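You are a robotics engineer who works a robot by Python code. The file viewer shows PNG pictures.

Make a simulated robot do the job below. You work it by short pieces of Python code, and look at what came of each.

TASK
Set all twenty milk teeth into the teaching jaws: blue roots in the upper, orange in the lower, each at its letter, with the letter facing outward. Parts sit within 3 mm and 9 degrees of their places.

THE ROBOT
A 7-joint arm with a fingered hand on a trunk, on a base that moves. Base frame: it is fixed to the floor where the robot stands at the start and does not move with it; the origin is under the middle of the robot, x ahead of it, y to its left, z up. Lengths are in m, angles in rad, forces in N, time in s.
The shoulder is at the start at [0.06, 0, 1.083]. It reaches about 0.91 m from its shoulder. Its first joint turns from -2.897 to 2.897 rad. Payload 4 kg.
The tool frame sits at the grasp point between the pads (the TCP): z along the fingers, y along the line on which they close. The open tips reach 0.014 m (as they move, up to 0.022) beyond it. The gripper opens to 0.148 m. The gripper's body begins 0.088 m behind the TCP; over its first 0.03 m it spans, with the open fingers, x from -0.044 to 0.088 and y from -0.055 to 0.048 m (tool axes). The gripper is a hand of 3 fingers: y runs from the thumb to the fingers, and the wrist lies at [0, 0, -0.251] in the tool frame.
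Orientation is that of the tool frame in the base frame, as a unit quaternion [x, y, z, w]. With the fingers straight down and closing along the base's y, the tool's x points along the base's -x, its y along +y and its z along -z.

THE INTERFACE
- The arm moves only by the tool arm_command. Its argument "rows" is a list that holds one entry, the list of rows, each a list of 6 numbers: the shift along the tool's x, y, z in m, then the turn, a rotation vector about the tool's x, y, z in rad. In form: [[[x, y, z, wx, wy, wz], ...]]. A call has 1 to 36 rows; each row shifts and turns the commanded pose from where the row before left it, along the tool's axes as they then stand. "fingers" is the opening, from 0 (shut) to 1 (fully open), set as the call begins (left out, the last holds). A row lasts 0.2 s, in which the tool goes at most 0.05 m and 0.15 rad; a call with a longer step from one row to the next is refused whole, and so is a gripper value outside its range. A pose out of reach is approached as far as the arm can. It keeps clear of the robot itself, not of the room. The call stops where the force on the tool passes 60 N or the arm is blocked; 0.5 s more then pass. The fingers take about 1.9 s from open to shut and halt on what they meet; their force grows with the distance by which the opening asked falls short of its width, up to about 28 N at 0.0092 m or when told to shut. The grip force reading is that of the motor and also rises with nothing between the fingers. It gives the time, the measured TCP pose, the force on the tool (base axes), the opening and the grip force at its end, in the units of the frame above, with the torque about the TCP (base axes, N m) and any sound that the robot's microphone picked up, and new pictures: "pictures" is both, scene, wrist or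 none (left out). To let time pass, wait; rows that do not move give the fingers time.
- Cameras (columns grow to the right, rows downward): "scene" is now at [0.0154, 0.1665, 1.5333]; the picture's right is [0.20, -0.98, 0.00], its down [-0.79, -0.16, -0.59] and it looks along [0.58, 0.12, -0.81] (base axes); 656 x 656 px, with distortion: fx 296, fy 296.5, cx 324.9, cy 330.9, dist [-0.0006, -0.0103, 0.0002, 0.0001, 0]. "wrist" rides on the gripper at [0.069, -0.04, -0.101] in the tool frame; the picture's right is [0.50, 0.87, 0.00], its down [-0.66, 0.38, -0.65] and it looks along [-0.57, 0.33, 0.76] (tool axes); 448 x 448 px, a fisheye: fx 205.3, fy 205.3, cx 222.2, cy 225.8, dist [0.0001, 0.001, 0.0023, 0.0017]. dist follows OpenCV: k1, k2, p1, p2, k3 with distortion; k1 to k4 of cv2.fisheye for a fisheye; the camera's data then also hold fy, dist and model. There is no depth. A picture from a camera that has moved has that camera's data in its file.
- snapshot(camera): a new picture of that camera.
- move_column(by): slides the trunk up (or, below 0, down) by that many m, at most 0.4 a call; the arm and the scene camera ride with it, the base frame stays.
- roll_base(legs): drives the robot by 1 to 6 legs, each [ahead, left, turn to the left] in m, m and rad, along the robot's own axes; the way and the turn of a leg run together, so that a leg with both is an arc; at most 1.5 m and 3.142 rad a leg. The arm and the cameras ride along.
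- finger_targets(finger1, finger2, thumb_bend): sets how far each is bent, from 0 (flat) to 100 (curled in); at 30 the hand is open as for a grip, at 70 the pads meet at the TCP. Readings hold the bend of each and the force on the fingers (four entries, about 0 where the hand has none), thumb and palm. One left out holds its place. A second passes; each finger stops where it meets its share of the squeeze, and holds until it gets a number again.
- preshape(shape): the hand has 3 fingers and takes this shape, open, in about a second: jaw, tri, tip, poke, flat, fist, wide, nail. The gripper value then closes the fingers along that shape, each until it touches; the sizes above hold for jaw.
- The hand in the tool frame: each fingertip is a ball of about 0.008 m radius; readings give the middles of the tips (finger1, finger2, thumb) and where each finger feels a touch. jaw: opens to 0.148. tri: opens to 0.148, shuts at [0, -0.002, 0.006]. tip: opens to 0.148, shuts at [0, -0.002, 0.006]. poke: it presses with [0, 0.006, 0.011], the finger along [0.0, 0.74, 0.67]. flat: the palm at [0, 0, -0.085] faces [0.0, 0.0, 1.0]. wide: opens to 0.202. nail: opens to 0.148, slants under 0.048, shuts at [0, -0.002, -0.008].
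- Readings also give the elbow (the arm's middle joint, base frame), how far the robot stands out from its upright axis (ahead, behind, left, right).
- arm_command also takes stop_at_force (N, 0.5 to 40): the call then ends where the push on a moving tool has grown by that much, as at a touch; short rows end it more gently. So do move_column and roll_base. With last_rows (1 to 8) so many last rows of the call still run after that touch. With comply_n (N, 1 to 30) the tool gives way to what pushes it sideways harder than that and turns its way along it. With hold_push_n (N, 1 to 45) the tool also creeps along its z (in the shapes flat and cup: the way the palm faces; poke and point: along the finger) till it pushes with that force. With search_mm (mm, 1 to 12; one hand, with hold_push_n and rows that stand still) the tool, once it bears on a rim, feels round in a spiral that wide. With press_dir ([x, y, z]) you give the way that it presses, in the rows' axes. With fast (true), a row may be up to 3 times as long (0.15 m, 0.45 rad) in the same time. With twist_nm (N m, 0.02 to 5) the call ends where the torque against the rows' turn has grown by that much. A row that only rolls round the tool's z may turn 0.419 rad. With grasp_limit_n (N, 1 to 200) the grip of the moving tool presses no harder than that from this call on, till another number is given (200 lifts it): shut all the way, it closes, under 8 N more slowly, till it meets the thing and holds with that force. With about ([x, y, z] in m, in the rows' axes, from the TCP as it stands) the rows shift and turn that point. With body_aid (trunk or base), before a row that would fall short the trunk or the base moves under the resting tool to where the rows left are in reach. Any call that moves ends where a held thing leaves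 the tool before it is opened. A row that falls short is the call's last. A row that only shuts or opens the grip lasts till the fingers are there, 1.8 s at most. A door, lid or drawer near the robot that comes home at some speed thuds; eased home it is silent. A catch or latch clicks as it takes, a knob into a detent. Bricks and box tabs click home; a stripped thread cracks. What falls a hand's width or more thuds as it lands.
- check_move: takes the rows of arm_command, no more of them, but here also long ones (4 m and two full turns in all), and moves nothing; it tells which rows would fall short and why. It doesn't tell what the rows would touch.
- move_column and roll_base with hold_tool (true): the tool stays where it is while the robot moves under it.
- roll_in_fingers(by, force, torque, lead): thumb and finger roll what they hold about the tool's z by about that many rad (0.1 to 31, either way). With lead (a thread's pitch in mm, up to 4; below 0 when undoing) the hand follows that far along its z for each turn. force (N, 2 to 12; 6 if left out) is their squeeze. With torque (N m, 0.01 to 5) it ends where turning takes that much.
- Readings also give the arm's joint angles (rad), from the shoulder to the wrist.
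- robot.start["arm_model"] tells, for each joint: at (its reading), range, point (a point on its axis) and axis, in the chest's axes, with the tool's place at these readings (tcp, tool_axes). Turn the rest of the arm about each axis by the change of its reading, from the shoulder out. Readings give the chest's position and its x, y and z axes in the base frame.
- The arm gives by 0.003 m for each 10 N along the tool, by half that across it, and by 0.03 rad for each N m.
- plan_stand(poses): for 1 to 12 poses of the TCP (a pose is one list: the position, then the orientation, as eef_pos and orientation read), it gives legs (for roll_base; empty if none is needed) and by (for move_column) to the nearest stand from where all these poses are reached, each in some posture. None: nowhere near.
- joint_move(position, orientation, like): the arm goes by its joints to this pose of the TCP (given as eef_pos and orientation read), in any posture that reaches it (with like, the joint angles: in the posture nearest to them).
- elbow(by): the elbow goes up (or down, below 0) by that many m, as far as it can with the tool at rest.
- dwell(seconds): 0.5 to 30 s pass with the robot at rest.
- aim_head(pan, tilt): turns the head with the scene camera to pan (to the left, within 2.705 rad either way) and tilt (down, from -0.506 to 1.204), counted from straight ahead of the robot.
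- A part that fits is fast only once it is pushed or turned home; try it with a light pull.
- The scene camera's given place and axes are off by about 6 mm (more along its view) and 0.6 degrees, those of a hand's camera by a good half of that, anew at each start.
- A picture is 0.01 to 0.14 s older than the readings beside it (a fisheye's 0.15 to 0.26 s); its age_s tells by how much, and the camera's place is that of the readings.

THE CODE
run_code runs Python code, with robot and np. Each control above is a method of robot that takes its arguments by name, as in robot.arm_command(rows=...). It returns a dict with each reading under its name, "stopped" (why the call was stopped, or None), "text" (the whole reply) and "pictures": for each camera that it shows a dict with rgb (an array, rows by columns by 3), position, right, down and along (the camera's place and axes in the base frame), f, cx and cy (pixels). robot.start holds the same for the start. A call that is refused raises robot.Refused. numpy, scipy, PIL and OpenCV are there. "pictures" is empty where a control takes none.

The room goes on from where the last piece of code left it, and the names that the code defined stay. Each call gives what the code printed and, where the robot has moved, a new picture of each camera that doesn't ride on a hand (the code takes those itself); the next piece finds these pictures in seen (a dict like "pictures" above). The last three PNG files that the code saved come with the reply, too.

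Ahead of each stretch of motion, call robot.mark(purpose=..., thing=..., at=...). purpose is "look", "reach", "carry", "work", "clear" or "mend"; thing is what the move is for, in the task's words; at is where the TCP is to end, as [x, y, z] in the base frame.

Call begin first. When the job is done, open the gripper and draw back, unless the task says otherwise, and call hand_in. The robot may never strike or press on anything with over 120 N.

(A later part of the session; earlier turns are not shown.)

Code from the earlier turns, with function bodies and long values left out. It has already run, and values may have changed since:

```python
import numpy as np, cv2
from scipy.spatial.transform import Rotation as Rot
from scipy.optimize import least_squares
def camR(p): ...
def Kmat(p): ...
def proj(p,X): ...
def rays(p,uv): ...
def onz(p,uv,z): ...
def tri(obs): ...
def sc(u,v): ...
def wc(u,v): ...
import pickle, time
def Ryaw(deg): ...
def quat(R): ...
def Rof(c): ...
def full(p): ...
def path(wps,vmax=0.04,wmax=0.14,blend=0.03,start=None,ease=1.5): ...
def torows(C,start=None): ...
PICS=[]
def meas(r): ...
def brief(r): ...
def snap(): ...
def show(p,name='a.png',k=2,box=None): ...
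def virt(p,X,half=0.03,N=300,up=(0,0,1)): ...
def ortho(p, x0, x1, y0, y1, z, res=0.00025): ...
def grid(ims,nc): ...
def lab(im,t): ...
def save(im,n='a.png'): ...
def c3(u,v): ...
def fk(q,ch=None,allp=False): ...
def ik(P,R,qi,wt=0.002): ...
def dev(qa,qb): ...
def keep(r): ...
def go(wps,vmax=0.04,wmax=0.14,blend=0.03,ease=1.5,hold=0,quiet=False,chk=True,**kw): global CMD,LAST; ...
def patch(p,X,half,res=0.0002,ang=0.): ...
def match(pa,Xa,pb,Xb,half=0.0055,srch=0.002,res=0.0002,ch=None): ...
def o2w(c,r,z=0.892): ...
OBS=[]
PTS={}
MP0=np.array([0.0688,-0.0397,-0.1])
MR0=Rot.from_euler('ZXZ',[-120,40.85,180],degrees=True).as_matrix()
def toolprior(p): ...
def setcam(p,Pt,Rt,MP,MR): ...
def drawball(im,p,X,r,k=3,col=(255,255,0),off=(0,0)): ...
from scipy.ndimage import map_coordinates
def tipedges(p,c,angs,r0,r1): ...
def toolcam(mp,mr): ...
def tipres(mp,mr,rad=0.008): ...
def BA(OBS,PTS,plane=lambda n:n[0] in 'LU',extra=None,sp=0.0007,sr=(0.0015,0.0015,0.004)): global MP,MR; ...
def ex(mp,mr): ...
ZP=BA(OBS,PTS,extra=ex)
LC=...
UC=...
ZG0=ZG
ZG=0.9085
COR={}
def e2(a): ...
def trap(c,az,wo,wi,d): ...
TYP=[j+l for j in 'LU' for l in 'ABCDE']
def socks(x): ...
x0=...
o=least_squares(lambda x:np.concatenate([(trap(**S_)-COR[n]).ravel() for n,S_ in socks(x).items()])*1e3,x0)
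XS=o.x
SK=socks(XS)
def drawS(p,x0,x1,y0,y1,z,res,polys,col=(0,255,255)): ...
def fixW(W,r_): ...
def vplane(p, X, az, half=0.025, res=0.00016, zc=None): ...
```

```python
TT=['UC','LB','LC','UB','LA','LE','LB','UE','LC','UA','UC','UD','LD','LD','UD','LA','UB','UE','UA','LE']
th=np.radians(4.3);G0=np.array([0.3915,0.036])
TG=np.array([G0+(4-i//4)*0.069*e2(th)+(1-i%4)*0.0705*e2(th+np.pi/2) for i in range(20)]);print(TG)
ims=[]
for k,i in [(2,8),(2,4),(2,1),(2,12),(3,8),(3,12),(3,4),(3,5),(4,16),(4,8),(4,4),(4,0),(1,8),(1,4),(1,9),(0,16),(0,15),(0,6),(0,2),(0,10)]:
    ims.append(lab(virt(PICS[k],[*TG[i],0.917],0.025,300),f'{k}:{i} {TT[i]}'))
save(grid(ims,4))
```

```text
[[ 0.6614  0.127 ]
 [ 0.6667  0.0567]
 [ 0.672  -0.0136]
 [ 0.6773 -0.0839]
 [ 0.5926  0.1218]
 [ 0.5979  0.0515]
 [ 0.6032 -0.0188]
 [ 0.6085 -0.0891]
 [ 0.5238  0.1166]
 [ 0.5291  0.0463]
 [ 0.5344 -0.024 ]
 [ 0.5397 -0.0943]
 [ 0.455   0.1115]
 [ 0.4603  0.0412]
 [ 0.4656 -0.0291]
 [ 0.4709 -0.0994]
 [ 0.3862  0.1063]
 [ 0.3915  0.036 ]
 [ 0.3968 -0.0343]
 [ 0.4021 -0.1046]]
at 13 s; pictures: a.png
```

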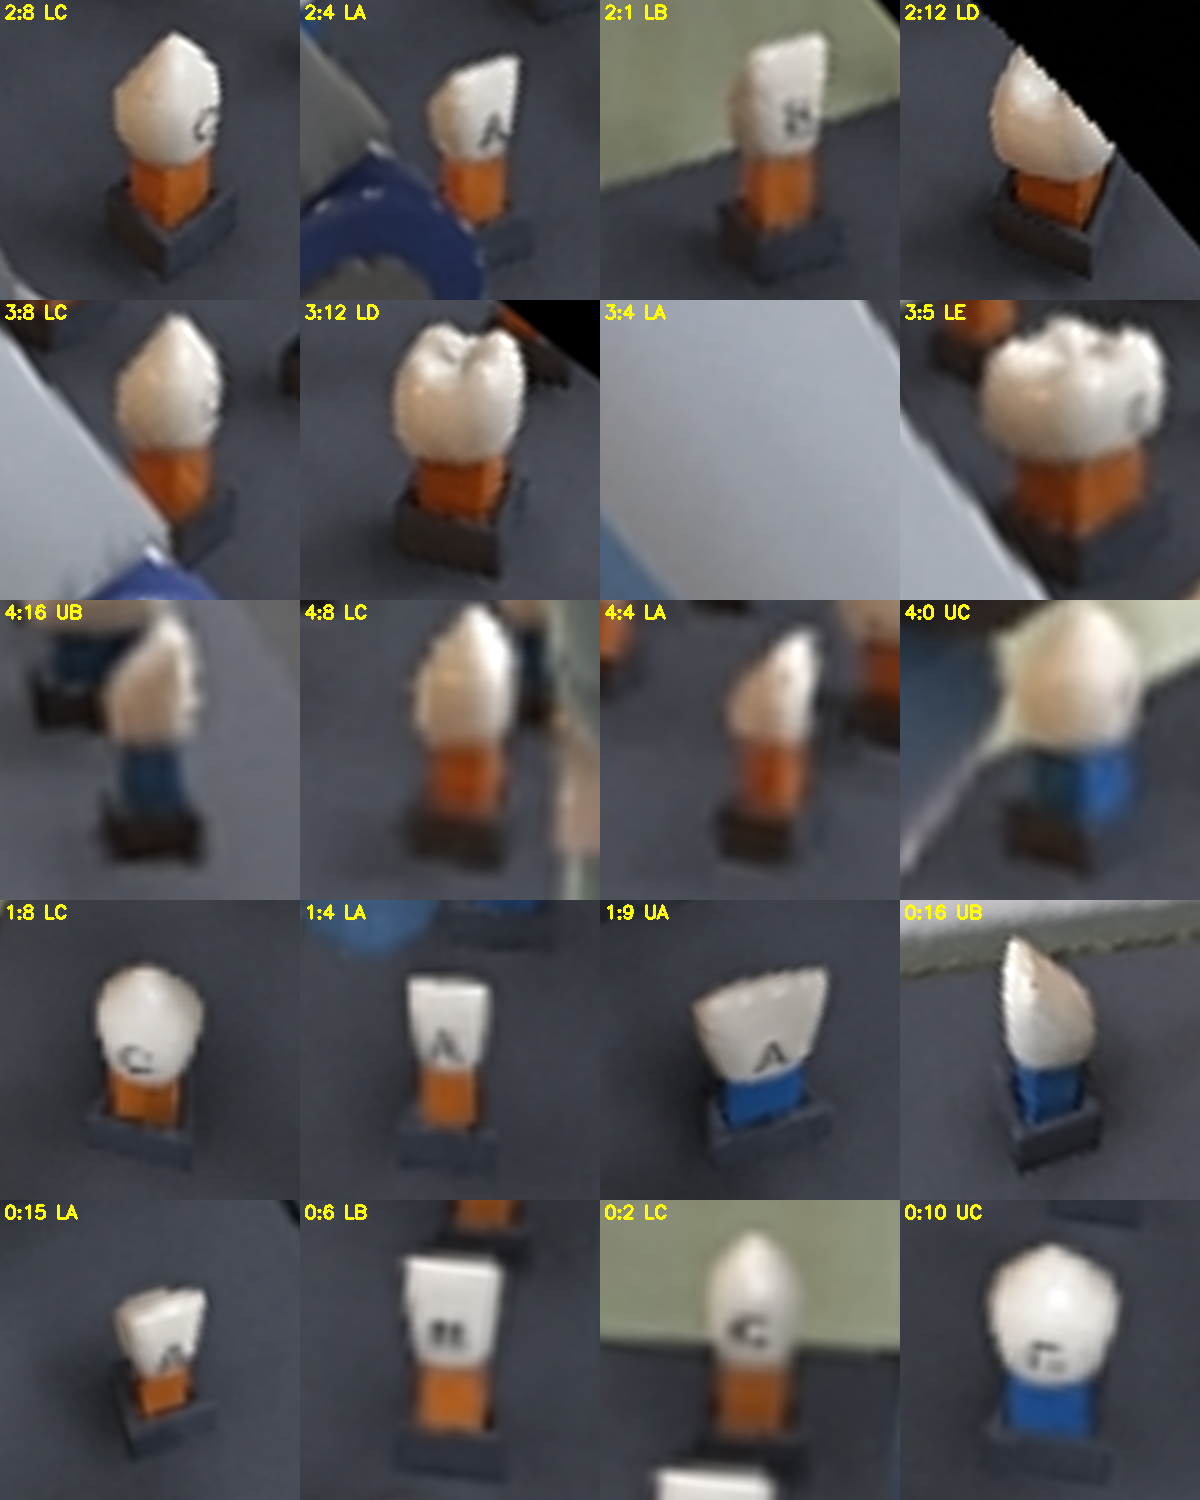

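```python
from scipy.spatial import ConvexHull
SL=np.array([0,0.12,0.3,0.5,0.7,0.87,1.0])
PROF={'I':dict(w=[.68,.76,.85,.92,.97,1,1],f=[.8,.92,1,.95,.85,.7,.55],b=[.8,.95,1,.75,.35,-.05,-.35],n=3.),
      'C':dict(w=[.68,.8,.93,1,.85,.5,.08],f=[.8,.92,1,.95,.75,.5,.25],b=[.8,.95,1,.85,.55,.2,-.1],n=2.4),
      'M':dict(w=[.75,.9,1,1,.96,.88,.7],f=[.75,.9,1,1,.96,.88,.7],b=[.75,.9,1,1,.96,.88,.7],n=3.2)}
CL=lambda t:{'A':'I','B':'I','C':'C','D':'M','E':'M'}[t[1]]
DIM={'LA':[13,12,19],'LB':[15,12.5,20],'LC':[17,16,22],'LD':[22,21,19],'LE':[29,26,18],'UA':[20,14,21],'UB':[16,13,20],'UC':[21,20,22],'UD':[21,25,18],'UE':[27,29,19]}
ANG=np.linspace(0,2*np.pi,40,endpoint=False)
def crown(t,prof=None,dim=None):
    # tooth frame: x outward (letter side), y along the arch, z up, origin at the crown's base
    pr=(prof or PROF)[CL(t)];W,D,H=np.array((dim or DIM)[t])*1e-3;n=pr['n'];P=[]
    c=np.sign(np.cos(ANG))*np.abs(np.cos(ANG))**(2/n);s_=np.sign(np.sin(ANG))*np.abs(np.sin(ANG))**(2/n)
    for k,s0 in enumerate(SL):
        f,b=pr['f'][k]*D/2,pr['b'][k]*D/2;P.append(np.c_[(f-b)/2+c*(f+b)/2,s_*pr['w'][k]*W/2,np.full(len(ANG),s0*H)])
    return np.vstack(P)
def Rz(a): return Rot.from_euler('z',a).as_matrix()
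def place(P,pose): # x y z az tx ty
    return P@(Rot.from_rotvec([pose[4],pose[5],0]).as_matrix()@Rz(pose[3])).T+pose[:3]
def white(p):
    if 'wh' not in p:
        im=p['rgb'].astype(float);p['wh']=np.minimum(np.minimum(im[...,0],1.25*im[...,1]),1.6*im[...,2])
    return p['wh']
DIRS=np.array([e2(a) for a in np.linspace(0,2*np.pi,32,endpoint=False)])
def outline(uv,step=1.5):
    h=uv[ConvexHull(uv).vertices];h2=np.vstack([h,h[:1]]);L=np.r_[0,np.cumsum(np.linalg.norm(np.diff(h2,axis=0),axis=1))]
    ss=np.arange(0,L[-1],step);pts=np.c_[np.interp(ss,L,h2[:,0]),np.interp(ss,L,h2[:,1])]
    tg=np.roll(pts,-1,0)-np.roll(pts,1,0);tg/=np.linalg.norm(tg,axis=1)[:,None];return pts,np.c_[tg[:,1],-tg[:,0]]
def edges(img,pts,nr,rng,thr=12,lo=None):
    rr=np.arange(-rng,rng+.01,0.2);U=pts[:,None,:]+rr[None,:,None]*nr[:,None,:]
    pr=map_coordinates(img,[U[...,1],U[...,0]],order=1);g=-(map_coordinates(img,[U[...,1]+.6*nr[:,None,1],U[...,0]+.6*nr[:,None,0]],order=1)-map_coordinates(img,[U[...,1]-.6*nr[:,None,1],U[...,0]-.6*nr[:,None,0]],order=1))/1.2
    g2=cv2.GaussianBlur(g,(0,0),sigmaX=2,sigmaY=0.01);i=g2.argmax(1);ok=(g2.max(1)>thr)&(i>0)&(i<len(rr)-1)
    return pts+rr[i][:,None]*nr,ok
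def hulldist(uv,E):
    eq=ConvexHull(uv).equations;return (E@eq[:,:2].T+eq[:,2]).max(1)
VIEWS=[(0,i) for i in (5,6,7,9,10,11,13,14,15,16,18,19)]+[(1,i) for i in (4,5,8,9,11,12,13,14,16,17)]+[(2,8),(2,4),(3,8),(3,12),(3,5),(4,16),(4,8),(4,4),(0,2),(0,1),(1,1),(1,0),(2,1),(0,3),(0,17)]
TP=np.array([[*TG[i],0.9145,th+np.pi,0,0] for i in range(20)])
# coarse start: shift to the blob centroid
def centroid(k,i):
    p=PICS[k];uv=proj(p,place(crown(TT[i]),TP[i]));pts,nr=outline(uv);E_,ok=edges(white(p),pts,nr,5);return E_[ok]
def fit_all(it,rng):
    global PROF,DIM,TP
    for _ in range(it):
        ED=[]
        for k,i in VIEWS:
            p=PICS[k];uv=proj(p,place(crown(TT[i]),TP[i]));pts,nr=outline(uv);E_,ok=edges(white(p),pts,nr,rng,thr=14);ED.append(E_[ok])
        for cl in 'ICM':
            ts=[t for t in TYP if CL(t)==cl];ids=[i for i in range(20) if CL(TT[i])==cl];pr0=PROF0[cl]
            def un(x):
                pr={cl:dict(w=x[0:7],f=x[7:14],b=x[14:21] if cl!='M' else x[7:14],n=x[21])};dm={t:x[23+3*j:26+3*j] for j,t in enumerate(ts)};o_=23+3*len(ts)
                ps={i:np.r_[x[o_+5*j:o_+5*j+2]*1e-3,x[22]*1e-3,x[o_+5*j+2:o_+5*j+5]] for j,i in enumerate(ids)};return pr,dm,ps
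            def f(x):
                pr,dm,ps=un(x);res=[(x[:21]-np.r_[pr0['w'],pr0['f'],pr0['b']])/0.08,[(x[21]-pr0['n'])/0.5]];cr={t:crown(t,pr,dm) for t in ts}
                for (k,i),E_ in zip(VIEWS,ED):
                    if i in ps and len(E_): res.append(hulldist(proj(PICS[k],place(cr[TT[i]],ps[i])),E_)/0.5)
                for i in ids: res.append(np.r_[(ps[i][:2]-TG[i])/0.001,(ps[i][3]-th-np.pi)/0.03,ps[i][4:]/0.02])
                return np.concatenate(res)
            pr=PROF[cl];x0=np.r_[pr['w'],pr['f'],pr['b'],pr['n'],TP[ids[0]][2]*1e3,np.ravel([DIM[t] for t in ts]),np.ravel([np.r_[TP[i][:2]*1e3,TP[i][3:]] for i in ids])]
            o=least_squares(f,x0,loss='soft_l1',max_nfev=6,x_scale='jac',diff_step=None);pr,dm,ps=un(o.x);PROF.update(pr);DIM.update(dm)
            for i in ids: TP[i]=ps[i]
import copy;PROF0=copy.deepcopy(PROF)
t0=time.time();fit_all(1,4);fit_all(1,3);fit_all(1,2);print(time.time()-t0)
print(PROF);print({t:np.round(v,1) for t,v in DIM.items()})
for i in range(20): print(i,TT[i],TP[i][:3],((TP[i][:2]-TG[i])*1e3).round(1),np.degrees(TP[i][3:]).round(1))
def crop_overlay(p,X,hulls,half=28,k=5,cols=[(255,0,0),(0,255,0),(0,255,255),(255,255,0)]):
    c=np.round(proj(p,X)[0]).astype(int);o_=c-half
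    im=cv2.resize(cv2.getRectSubPix(p['rgb'],(2*half+1,2*half+1),(float(c[0]),float(c[1]))),None,fx=k,fy=k,interpolation=cv2.INTER_CUBIC)
    for P,col in zip(hulls,cols*9):
        uv=proj(p,P);h=uv[ConvexHull(uv).vertices];cv2.polylines(im,[np.round((((h-o_)+.5)*k-.5)*8).astype(np.int32)],True,col,1,cv2.LINE_AA,3)
    return im
save(grid([lab(crop_overlay(PICS[k],TP[i][:3]+[0,0,0.006],[place(crown(TT[i]),TP[i])],27,4),f'{k}:{i}') for k,i in VIEWS],7))
```

```text
20.904150247573853
{'I': {'w': array([0.7246, 0.7931, 0.875 , 0.9424, 0.9556, 0.9703, 0.936 ]), 'f': array([0.8161, 0.9408, 0.9946, 0.9278, 0.8516, 0.8479, 0.7632]), 'b': array([ 0.748 ,  0.8936,  0.9267,  0.7601,  0.3517, -0.0537, -0.327 ]), 'n': np.float64(3.0359277133958185)}, 'C': {'w': array([0.1032, 0.79  , 0.9076, 0.9934, 0.8827, 0.4524, 0.0993]), 'f': array([0.6693, 0.9737, 1.0789, 1.0579, 0.9027, 0.5048, 0.3076]), 'b': array([ 0.7828,  0.8451,  0.9344,  0.8566,  0.4664,  0.1867, -0.091 ]), 'n': np.float64(2.418168232426014)}, 'M': {'w': array([0.5175, 0.7886, 0.9739, 0.9883, 1.0005, 0.9386, 0.8265]), 'f': array([0.671 , 0.8435, 0.9818, 0.9967, 0.978 , 0.8872, 0.7028]), 'b': array([0.671 , 0.8435, 0.9818, 0.9967, 0.978 , 0.8872, 0.7028]), 'n': np.float64(3.2657662659334834)}}
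{'LA': array([12.4, 14.2, 16.3]), 'LB': array([14.7, 22.7, 18. ]), 'LC': array([16. , 16.3, 24.1]), 'LD': array([22. , 20.5, 18.9]), 'LE': array([29.4, 25.5, 18.7]), 'UA': array([20.8, 16.5, 18.6]), 'UB': array([16.8, 15.3, 16.4]), 'UC': array([20.2, 22. , 22.6]), 'UD': array([20.8, 24.6, 18.2]), 'UE': array([26.2, 29.3, 19.2])}
0 UC [0.6592 0.1266 0.9175] [-2.3 -0.4] [184.7  -0.1  -0.2]
1 LB [0.6654 0.0554 0.9194] [-1.3 -1.3] [182.9   0.3   0.2]
2 LC [ 0.6669 -0.0149  0.9175] [-5.1 -1.3] [184.4   0.3  -0.8]
3 UB [ 0.6737 -0.0848  0.9194] [-3.6 -0.9] [184.2  -0.1  -0.3]
4 LA [0.589  0.1207 0.9194] [-3.6 -1.1] [184.7   0.3  -0.4]
5 LE [0.5975 0.0509 0.9151] [-0.4 -0.6] [184.7   1.1  -0.8]
6 LB [ 0.6026 -0.0198  0.9194] [-0.6 -1. ] [184.1   0.1  -0.4]
7 UE [ 0.6075 -0.09    0.9151] [-1. -1.] [184.    0.9  -0.3]
8 LC [0.5222 0.1156 0.9175] [-1.6 -1.1] [184.6  -0.2  -2.3]
9 UA [0.5278 0.0456 0.9194] [-1.4 -0.7] [183.7  -0.5   1.4]
10 UC [ 0.5339 -0.0249  0.9175] [-0.5 -0.9] [184.5   0.1   0.2]
11 UD [ 0.5393 -0.0954  0.9151] [-0.4 -1.1] [184.1   0.7  -0.9]
12 LD [0.4547 0.1112 0.9151] [-0.3 -0.3] [183.8   0.7  -1.6]
13 LD [0.4601 0.0409 0.9151] [-0.2 -0.3] [185.2   1.1  -1.3]
14 UD [ 0.4654 -0.0296  0.9151] [-0.2 -0.4] [184.7   1.5  -0.8]
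15 LA [ 0.4691 -0.0998  0.9194] [-1.8 -0.4] [184.1   0.   -0.2]
16 UB [0.3864 0.1059 0.9194] [ 0.2 -0.4] [184.7   0.1  -0.1]
17 UE [0.3914 0.0357 0.9151] [-0.1 -0.3] [184.1   0.7  -0.7]
18 UA [ 0.397  -0.0351  0.9194] [ 0.2 -0.8] [183.6  -0.2  -0.4]
19 LE [ 0.4022 -0.1053  0.9151] [ 0.1 -0.7] [184.9  -0.1   0.1]
at 13 s; pictures: a.png
```

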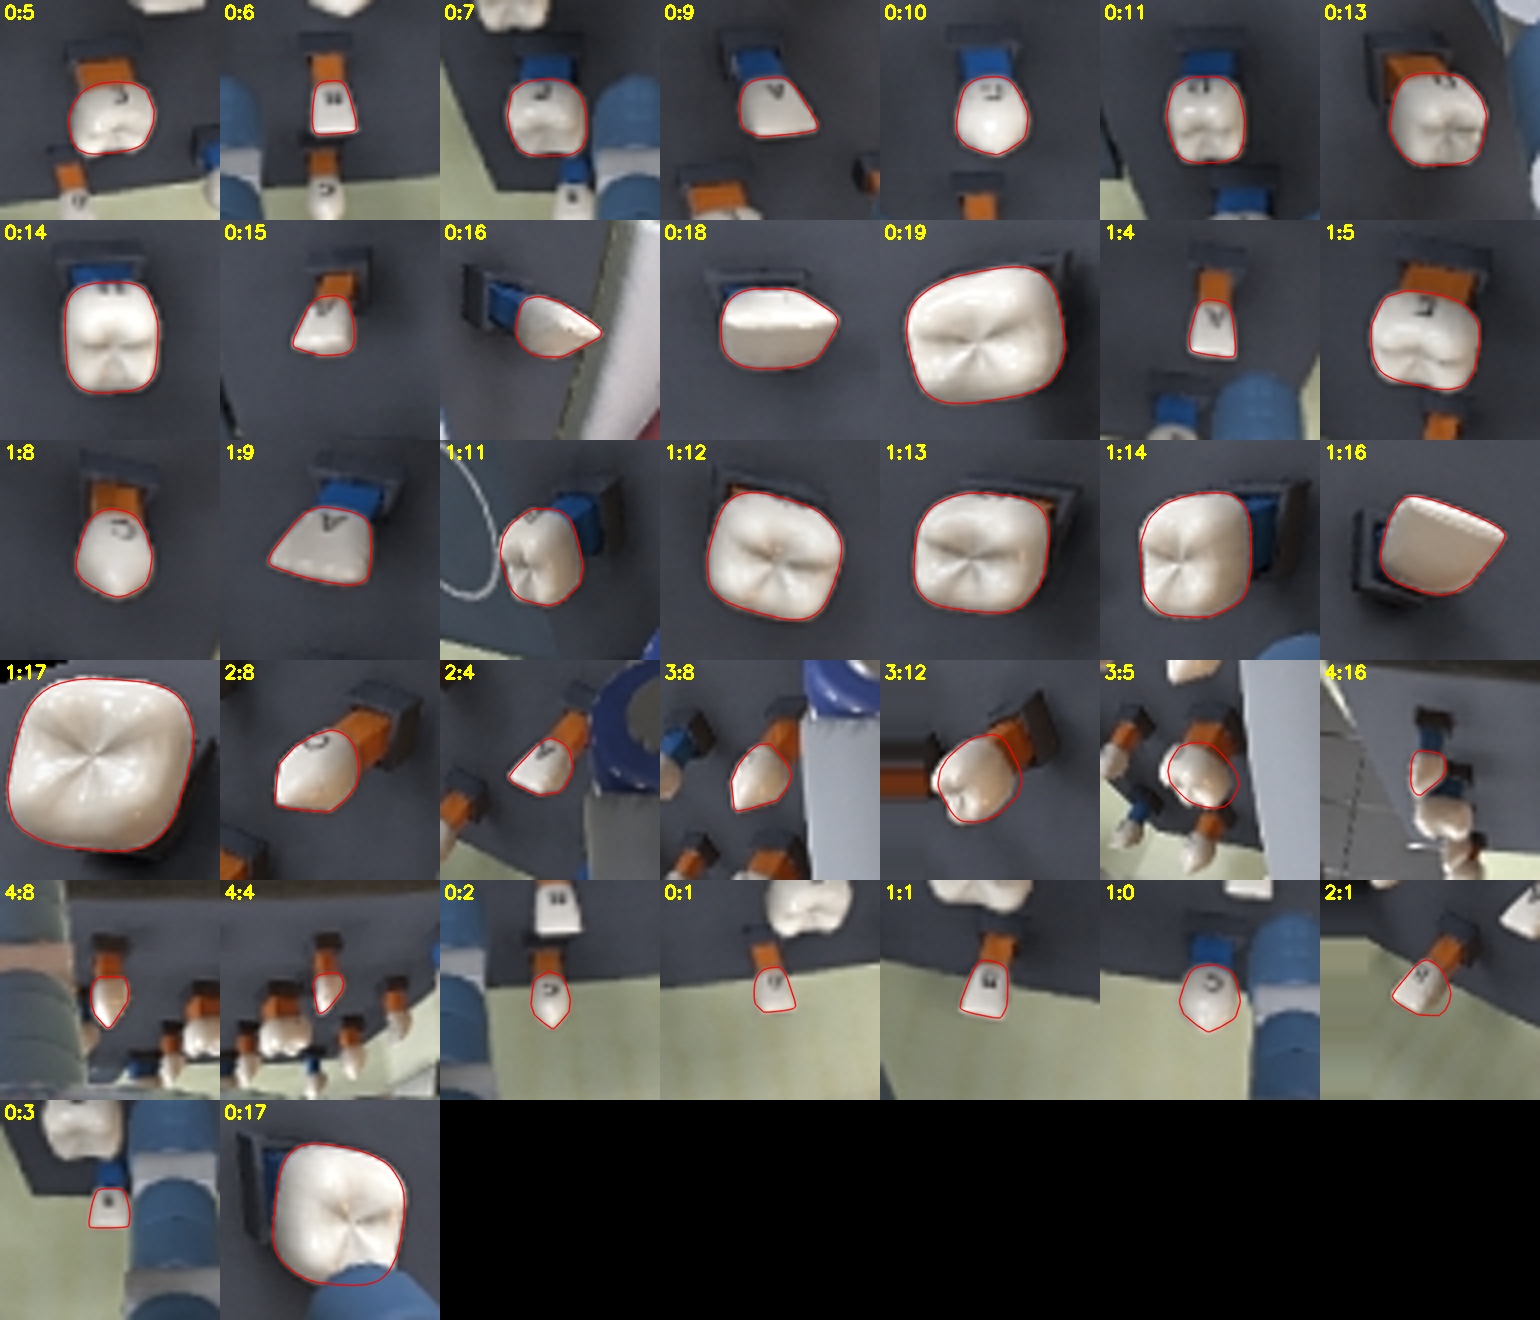

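```python
robot.mark(purpose='reach',thing='upper E milk tooth (blue root)',at=[0.405,0.037,0.972])
r=go([[0.425,0.30,0.985,-103],[0.41,0.12,0.985,-88],[0.405,0.037,0.972,-85.7]],blend=0.06,fingers=0.42,grasp_limit_n=10)
print(r['text'])
def cal(p):
    p['g']=[p['position'].copy(),p['right'].copy(),p['down'].copy(),p['along'].copy()]
    Pt,Rt=toolprior(p);setcam(p,Pt,Rt,MP,MR);return p
def snap(): return cal(keep(robot.snapshot(camera='wrist')))
p=snap();show(p,'a.png',3)
```

```text
t 15.7 cmd [  0.405   0.037   0.972 -85.7  ] err mm [-1.9 -0.1  1.5] deg [ 0.  0. -0.] F [0.6, -0.1, -0.1] w 0.0615 gf 0.0 j7 -0.171 stop None
time: 15.7
eef_pos: [0.4031, 0.0369, 0.9735]
orientation: [0.68, 0.733, 0.0, 0.0]
contact_force: [0.6, -0.1, -0.1]
wrist_torque: [0.0, 0.03, 0.01]
width: 0.0615
grasp_force: 0.0
shape: jaw
bend: [54.0, 54.0, 53.0]
finger forces: [0.0, 0.0, 0.0, 0.0, 0.0, 0.0]
fingertips: [[0.0326, 0.0191, 0.0065], [-0.0324, 0.0192, 0.0057], [-0.0003, -0.0383, 0.0061]]
joint angles: [-0.452, 0.026, -0.536, 2.3, 0.019, 0.817, -0.171]
elbow: [0.1433, 0.0625, 1.4176]
joints allow a turn about the tool's z of: [3.142, -2.793]
trunk travel left (down, up): [-0.518, 0.072]
robot x, y, heading: [0.0366, 0.0582, 0.0]
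stands out: [0.414, 0.324, 0.339, 0.307]
chest position: [0.0401, 0.0602, 1.0832]
chest axes: [[1.0, 0.0, 0.0001], [0.0, 1.0, -0.0001], [-0.0001, 0.0001, 1.0]]
head pan, tilt: [0.204, 0.935]
at 16 s; pictures: scene, a.png
```

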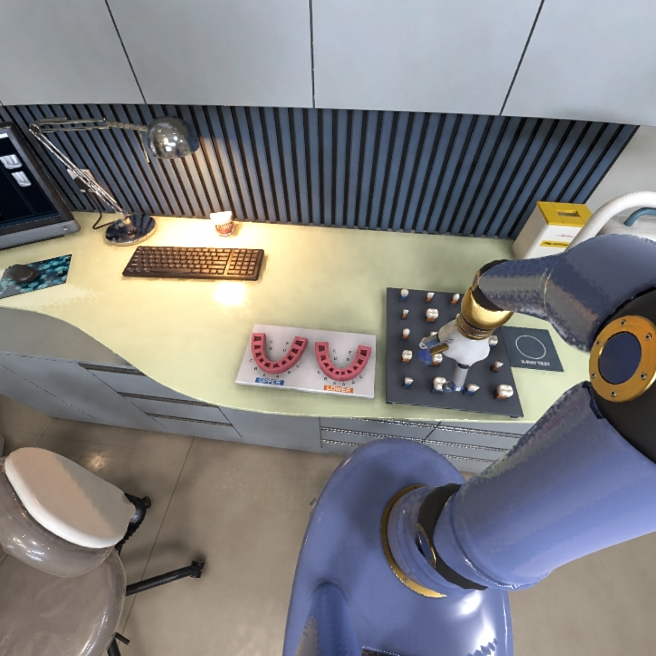

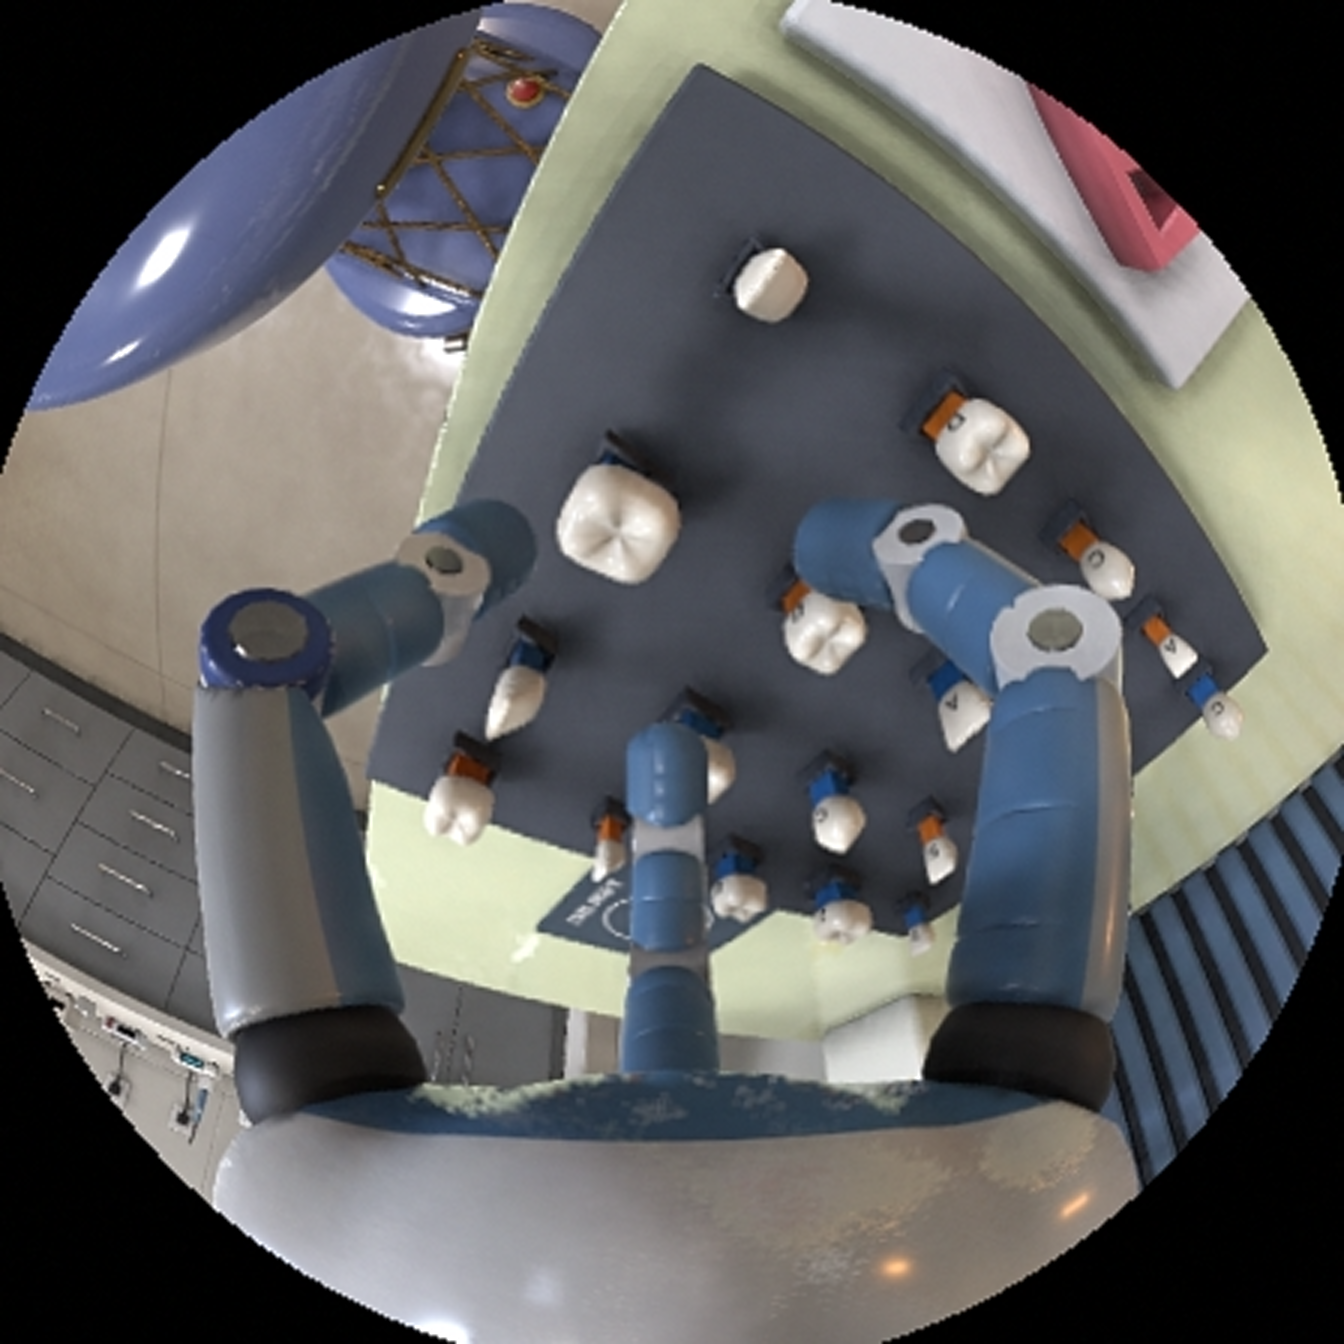

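```python
TC=toolcam(MP,MR)
for uv in [(267,488),(230,633),(443,560),(268,630)]:
    d=rays(TC,c3(*uv))[0];print(MP+d*(0.011-MP[0])/d[0])
FAZ=np.radians([30,150,270])
def fingerballs(tips):
    B=[]
    for t,a in zip(tips,FAZ):
        u=np.array([np.cos(a),np.sin(a),0]);r=t@u
        j3=u*np.interp(r,[0.008,0.038,0.082],[0.019,0.045,0.081])+[0,0,-0.011]
        j2=u*np.interp(r,[0.008,0.038,0.082],[0.05,0.064,0.068])+[0,0,-0.042];j1=u*0.036+[0,0,-0.085]
        for a_,b_,r0,r1 in((t,j3,0.008,0.0125),(j3,j2,0.0125,0.0135),(j2,j1,0.0135,0.014)):
            for s_ in np.linspace(0,1,6): B.append((a_+(b_-a_)*s_,r0+(r1-r0)*s_))
    return B
def fmask(p):
    if 'fm' not in p:
        m=np.zeros((448,448),np.uint8);t=np.linspace(0,6.283,24)
        for X,r in fingerballs(p['tips']):
            d=X-MP;d/=np.linalg.norm(d);a=np.cross(d,[0,0,1.]);a/=np.linalg.norm(a);b=np.cross(d,a)
            cv2.fillPoly(m,[np.round(proj(TC,X+r*(np.cos(t)[:,None]*a+np.sin(t)[:,None]*b))).astype(np.int32)],1)
        m[352:]=1;yy,xx=np.mgrid[:448,:448];m[np.hypot(xx-222.5,yy-224)>224]=1;p['fm']=m
    return p['fm']
im=PICS[5]['rgb'].copy();m=fmask(PICS[5]);im[m>0]=im[m>0]*0.6+np.array([100,0,0]);im2=PICS[4]['rgb'].copy();m=fmask(PICS[4]);im2[m>0]=im2[m>0]*0.6+np.array([100,0,0])
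save(cv2.resize(np.hstack([im,im2]),None,fx=1.6,fy=1.6),'b.png')
VIEWS=[(0,i) for i in (5,6,7,9,10,11,13,14,15,16,17,18,19)]+[(1,i) for i in (4,5,8,9,11,12,13,14,16,17)]+[(2,8),(2,4),(3,8),(3,12),(3,5),(4,8),(4,4)]+[(5,i) for i in (4,6,7,8,9,10,11,12,13,16,17,18,19,15,0)]
GP=np.array([0.3914,0.0356,np.radians(4.3),0.069,0.0705,0.9150])
def gridpose(i,GP): 
    return np.r_[GP[:2]+(4-i//4)*GP[3]*e2(GP[2])+(1-i%4)*GP[4]*e2(GP[2]+np.pi/2),GP[5],GP[2]+np.pi,0,0]
PROF=copy.deepcopy(PROF0);PROF['I'].update(f=[.8,.93,1,.95,.88,.8,.7],b=[.8,.93,.97,.78,.38,-.03,-.33])
DIM.update({'LA':[12.4,12.5,19.5],'LB':[14.5,13,20.5],'LC':[16,16,24],'UA':[20.5,15,22],'UB':[16.5,14,20],'UC':[20.2,21,24]})
PROF0=copy.deepcopy(PROF);DIM0=copy.deepcopy(DIM)
for k in range(6): PICS[k]['P0']=PICS[k]['P'].copy();PICS[k]['R0']=PICS[k]['R'].copy()
def vis(p,pts):
    m=fmask(p);q=np.clip(np.round(pts).astype(int),0,447);return m[q[:,1],q[:,0]]==0
DT=np.zeros((20,3));DP={k:np.zeros(6) for k in range(6)}
def fit_tray(rng,ks,nfev=4):
    global GP,PROF,DIM,DT
    ED=[]
    for k,i in VIEWS:
        p=PICS[k];uv=proj(p,place(crown(TT[i]),gridpose(i,GP)+[0,0,0,*DT[i]]));pts,nr=outline(uv,2.);E_,ok=edges(white(p),pts,nr,rng,thr=14);ED.append(E_[ok&vis(p,pts)&vis(p,pts+2*nr)])
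    def un(x):
        pr={cl:dict(w=x[22*j:22*j+7],f=x[22*j+7:22*j+14],b=x[22*j+14:22*j+21] if cl!='M' else x[22*j+7:22*j+14],n=x[22*j+21]) for j,cl in enumerate('ICM')}
        dm={t:x[66+3*j:69+3*j] for j,t in enumerate(TYP)};gp=x[96:102];dp={k:x[102+6*j:108+6*j] for j,k in enumerate(ks)};return pr,dm,gp,dp
    def f(x):
        pr,dm,gp,dp=un(x);res=[]
        for j,cl in enumerate('ICM'): q=PROF0[cl];res+=[(x[22*j:22*j+21]-np.r_[q['w'],q['f'],q['b']])/0.04,[(x[22*j+21]-q['n'])/0.3]]
        res.append((x[66:96]-np.ravel([DIM0[t] for t in TYP]))/1.5)
        for k in ks:
            setcam(PICS[k],PICS[k]['P0']+dp[k][:3],Rot.from_rotvec(dp[k][3:]).as_matrix()@PICS[k]['R0'],MP,MR);res.append(dp[k]/(np.array([7e-4]*3+[1.5e-3,1.5e-3,4e-3])*(0.3 if k in(1,2,3,4) else 1)))
        cr={t:crown(t,pr,dm) for t in TYP}
        for (k,i),E_ in zip(VIEWS,ED):
            if len(E_): res.append(hulldist(proj(PICS[k],place(cr[TT[i]],gridpose(i,gp)+[0,0,0,*DT[i]])),E_)/0.7)
        return np.concatenate(res)
    x0=np.r_[np.concatenate([np.r_[PROF[c]['w'],PROF[c]['f'],PROF[c]['b'],PROF[c]['n']] for c in 'ICM']),np.ravel([DIM[t] for t in TYP]),GP,np.ravel([DP[k] for k in ks])]
    o=least_squares(f,x0,loss='soft_l1',max_nfev=nfev,x_scale='jac');f(o.x);PROF,DIM,GP,dp=un(o.x);DP.update(dp);print('cost',o.cost,len(o.fun))
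t0=time.time()
for rg in (4,3,2): fit_tray(rg,range(6))
print(time.time()-t0,GP,np.degrees(GP[2]));print(PROF);print({t:np.round(v,1) for t,v in DIM.items()})
for k in DP: print(k,(DP[k][:3]*1e3).round(2),np.degrees(DP[k][3:]).round(2))
save(grid([lab(crop_overlay(PICS[k],gridpose(i,GP)[:3]+[0,0,0.006],[place(crown(TT[i]),gridpose(i,GP))],24,4),f'{k}:{i}') for k,i in VIEWS],8))
```

```text
[ 0.011  -0.0768 -0.0196]
[ 0.011  -0.0651 -0.0489]
[ 0.011  -0.0461 -0.0187]
[ 0.011  -0.0613 -0.046 ]
cost 629.8823487698776 1516
cost 280.5489100529994 1532
cost 227.65717898910052 1525
30.229943990707397 [0.3916 0.036  0.0743 0.0664 0.0686 0.9223] 4.255421808582931
{'I': {'w': array([0.5948, 0.7642, 0.8681, 0.9618, 0.9915, 0.9816, 0.9377]), 'f': array([0.6722, 0.9231, 0.956 , 0.9511, 0.8789, 0.8357, 0.7156]), 'b': array([ 0.7977,  0.9302,  1.0007,  0.8953,  0.3652, -0.0354, -0.3555]), 'n': np.float64(2.9191987725432433)}, 'C': {'w': array([0.5134, 0.8076, 0.9379, 0.9946, 0.8426, 0.4807, 0.0822]), 'f': array([0.7476, 0.9439, 0.9471, 0.9185, 0.7605, 0.5036, 0.2507]), 'b': array([ 0.7988,  0.9421,  0.9918,  0.8729,  0.5357,  0.1863, -0.0921]), 'n': np.float64(2.4263517229979303)}, 'M': {'w': array([0.5098, 0.9102, 0.9873, 0.9777, 0.9677, 0.9068, 0.6899]), 'f': array([0.7608, 0.9056, 0.9738, 0.9768, 0.9627, 0.8941, 0.6938]), 'b': array([0.7608, 0.9056, 0.9738, 0.9768, 0.9627, 0.8941, 0.6938]), 'n': np.float64(3.4090953028870845)}}
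{'LA': array([12.5, 13.1, 16.2]), 'LB': array([14.8, 13.4, 19.5]), 'LC': array([16. , 16.4, 21.6]), 'LD': array([21.8, 19.8, 15.6]), 'LE': array([28.5, 24.9, 16.9]), 'UA': array([19.7, 15.8, 20.7]), 'UB': array([15.8, 14.5, 18. ]), 'UC': array([19.7, 19.8, 23. ]), 'UD': array([20.6, 23.7, 16. ]), 'UE': array([25.9, 28.8, 16.2])}
0 [1.02 3.33 0.25] [-0.08 -0.03  0.04]
1 [-0.52 -0.7   0.42] [-0.04  0.01 -0.05]
2 [ 0.01 -4.35  0.15] [-0.   -0.    0.25]
3 [-0.33 -3.66  0.58] [-0.03  0.    0.09]
4 [-0.06 -0.04  0.07] [-0.   -0.   -0.29]
5 [ 1.88  0.79 -0.18] [-0.04  0.18 -0.02]
at 16 s; pictures: b.png, a.png
```

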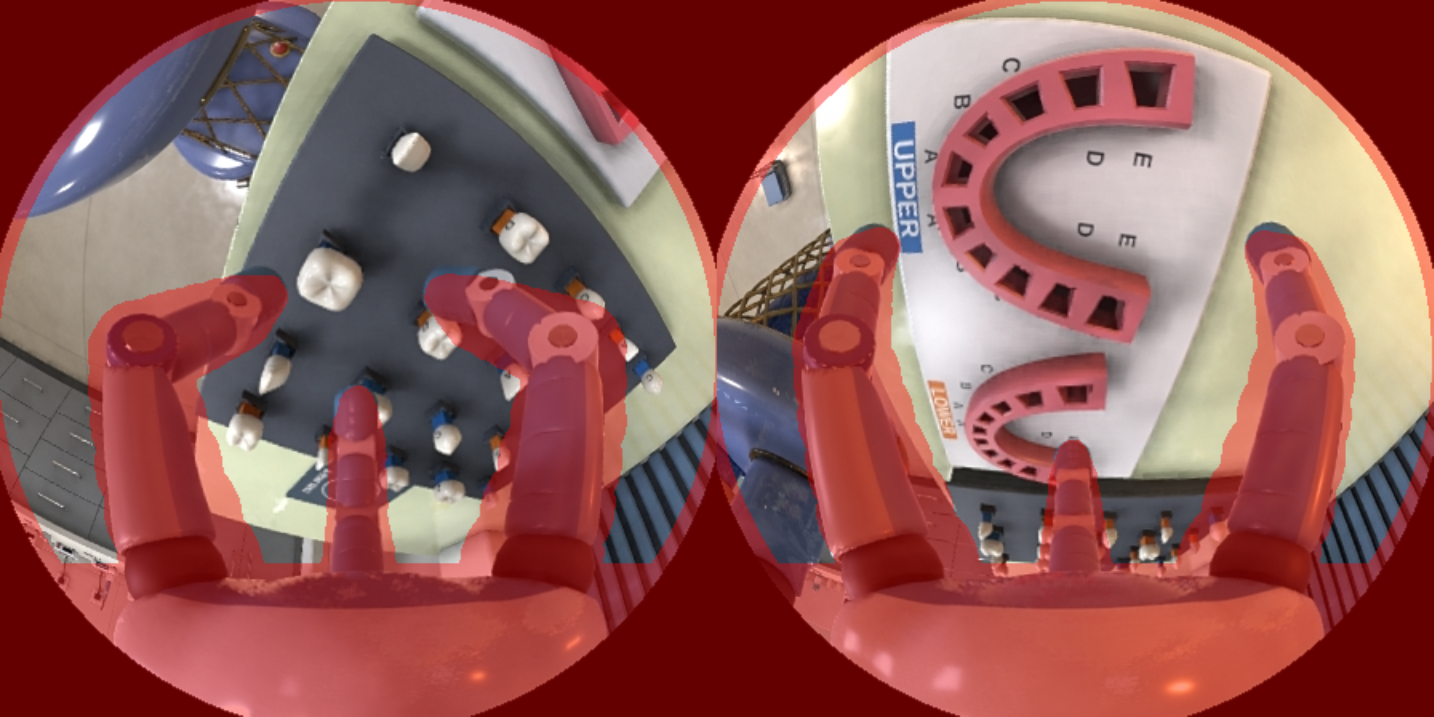

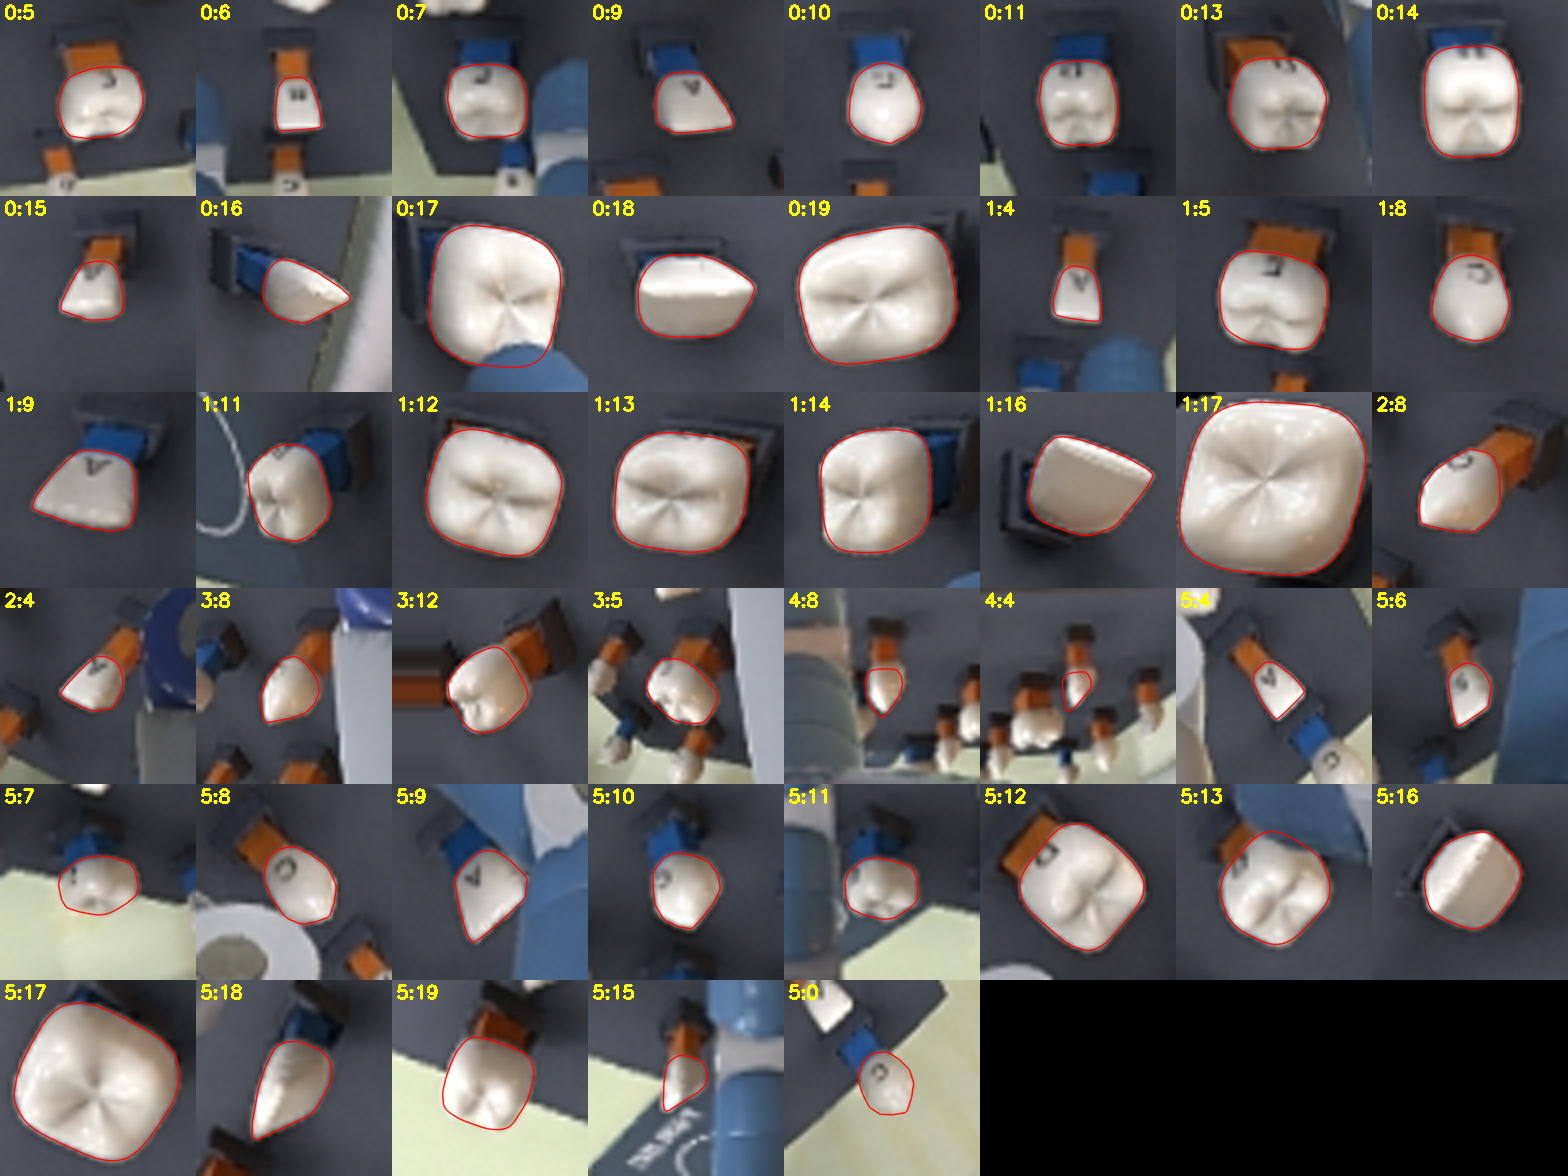

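```python
def fingerballs(tips):
    B=[]
    for t,a in zip(tips,FAZ):
        u=np.array([np.cos(a),np.sin(a),0]);r=t@u
        j3=u*np.interp(r,[0.008,0.038,0.082],[0.022,0.046,0.077])+[0,0,-0.018]
        j2=u*np.interp(r,[0.008,0.038,0.082],[0.048,0.061,0.065])+[0,0,-0.047];j1=u*0.04+[0,0,-0.085]
        for a_,b_,r0,r1 in((t,j3,0.0095,0.013),(j3,j2,0.013,0.0135),(j2,j1,0.0135,0.013)):
            for s_ in np.linspace(0,1,6): B.append((a_+(b_-a_)*s_,r0+(r1-r0)*s_))
    return B
for p in PICS: p.pop('fm',None)
for k in range(6): setcam(PICS[k],PICS[k]['P0'],PICS[k]['R0'],MP,MR)
OBS=[o for o in OBS if o[0][0] in 'LU'];PTS={n:v for n,v in PTS.items() if n[0] in 'LU'}
HP={'t17':{0:(1023,390),1:(499,82),5:(617,533)},'t14':{0:(765,597),1:(201,360)},'t13':{0:(981,594),1:(451,376),5:(828,636)},'t12':{1:(752,433),5:(988,449)},
'trayNL':{0:(1240,290),1:(1008,99),5:(700,63)},'trayNR':{0:(352,270),5:(368,777)},'trayFL':{5:(1269,650),3:(398,882)},'plateFR':{1:(858,636),2:(356,538),5:(1178,388)}}
for n,d in HP.items():
    X,e=tri([(PICS[k],c3(*v)) for k,v in d.items()]);PTS[n]=X;print(n,X,e)
    for k,v in d.items(): OBS.append((n,k,c3(*v),0.6))
ims=[]
for n,d in HP.items():
    for k,v in d.items():
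        c=c3(*v);im=cv2.resize(cv2.getRectSubPix(PICS[k]['rgb'],(21,21),(float(c[0]),float(c[1]))),None,fx=10,fy=10,interpolation=cv2.INTER_CUBIC);cv2.circle(im,(105,105),2,(255,0,0),-1);ims.append(lab(im,f'{n} {k}'))
save(grid(ims,7))
```

```text
t17 [0.3918 0.0348 0.9316] [array([ 0.1, -0.7]), array([-2., -1.]), array([ 2. , -0.8])]
t14 [ 0.464  -0.0301  0.9286] [array([-0.1,  0.5]), array([ 0.3, -0.5])]
t13 [0.4588 0.0403 0.9303] [array([ 0.1, -0.2]), array([-1.4, -0.2]), array([ 0.8, -0.7])]
t12 [0.4528 0.1096 0.9312] [array([-0.6, -0.5]), array([ 0.6, -0.2])]
trayNL [0.3394 0.1456 0.8987] [array([-0.5,  0.7]), array([-0.5, -1.2]), array([ 0.5, -1.1])]
trayNR [ 0.3631 -0.1506  0.8998] [array([0. , 0.1]), array([-0.1, -0. ])]
trayFL [0.6898 0.1726 0.8923] [array([-3.3, -5. ]), array([-0.6,  5.5])]
plateFR [0.5233 0.1877 0.8881] [array([-0.1,  0.9]), array([-0.3, -0.2]), array([-0.5, -0.8])]
at 16 s; pictures: a.png
```

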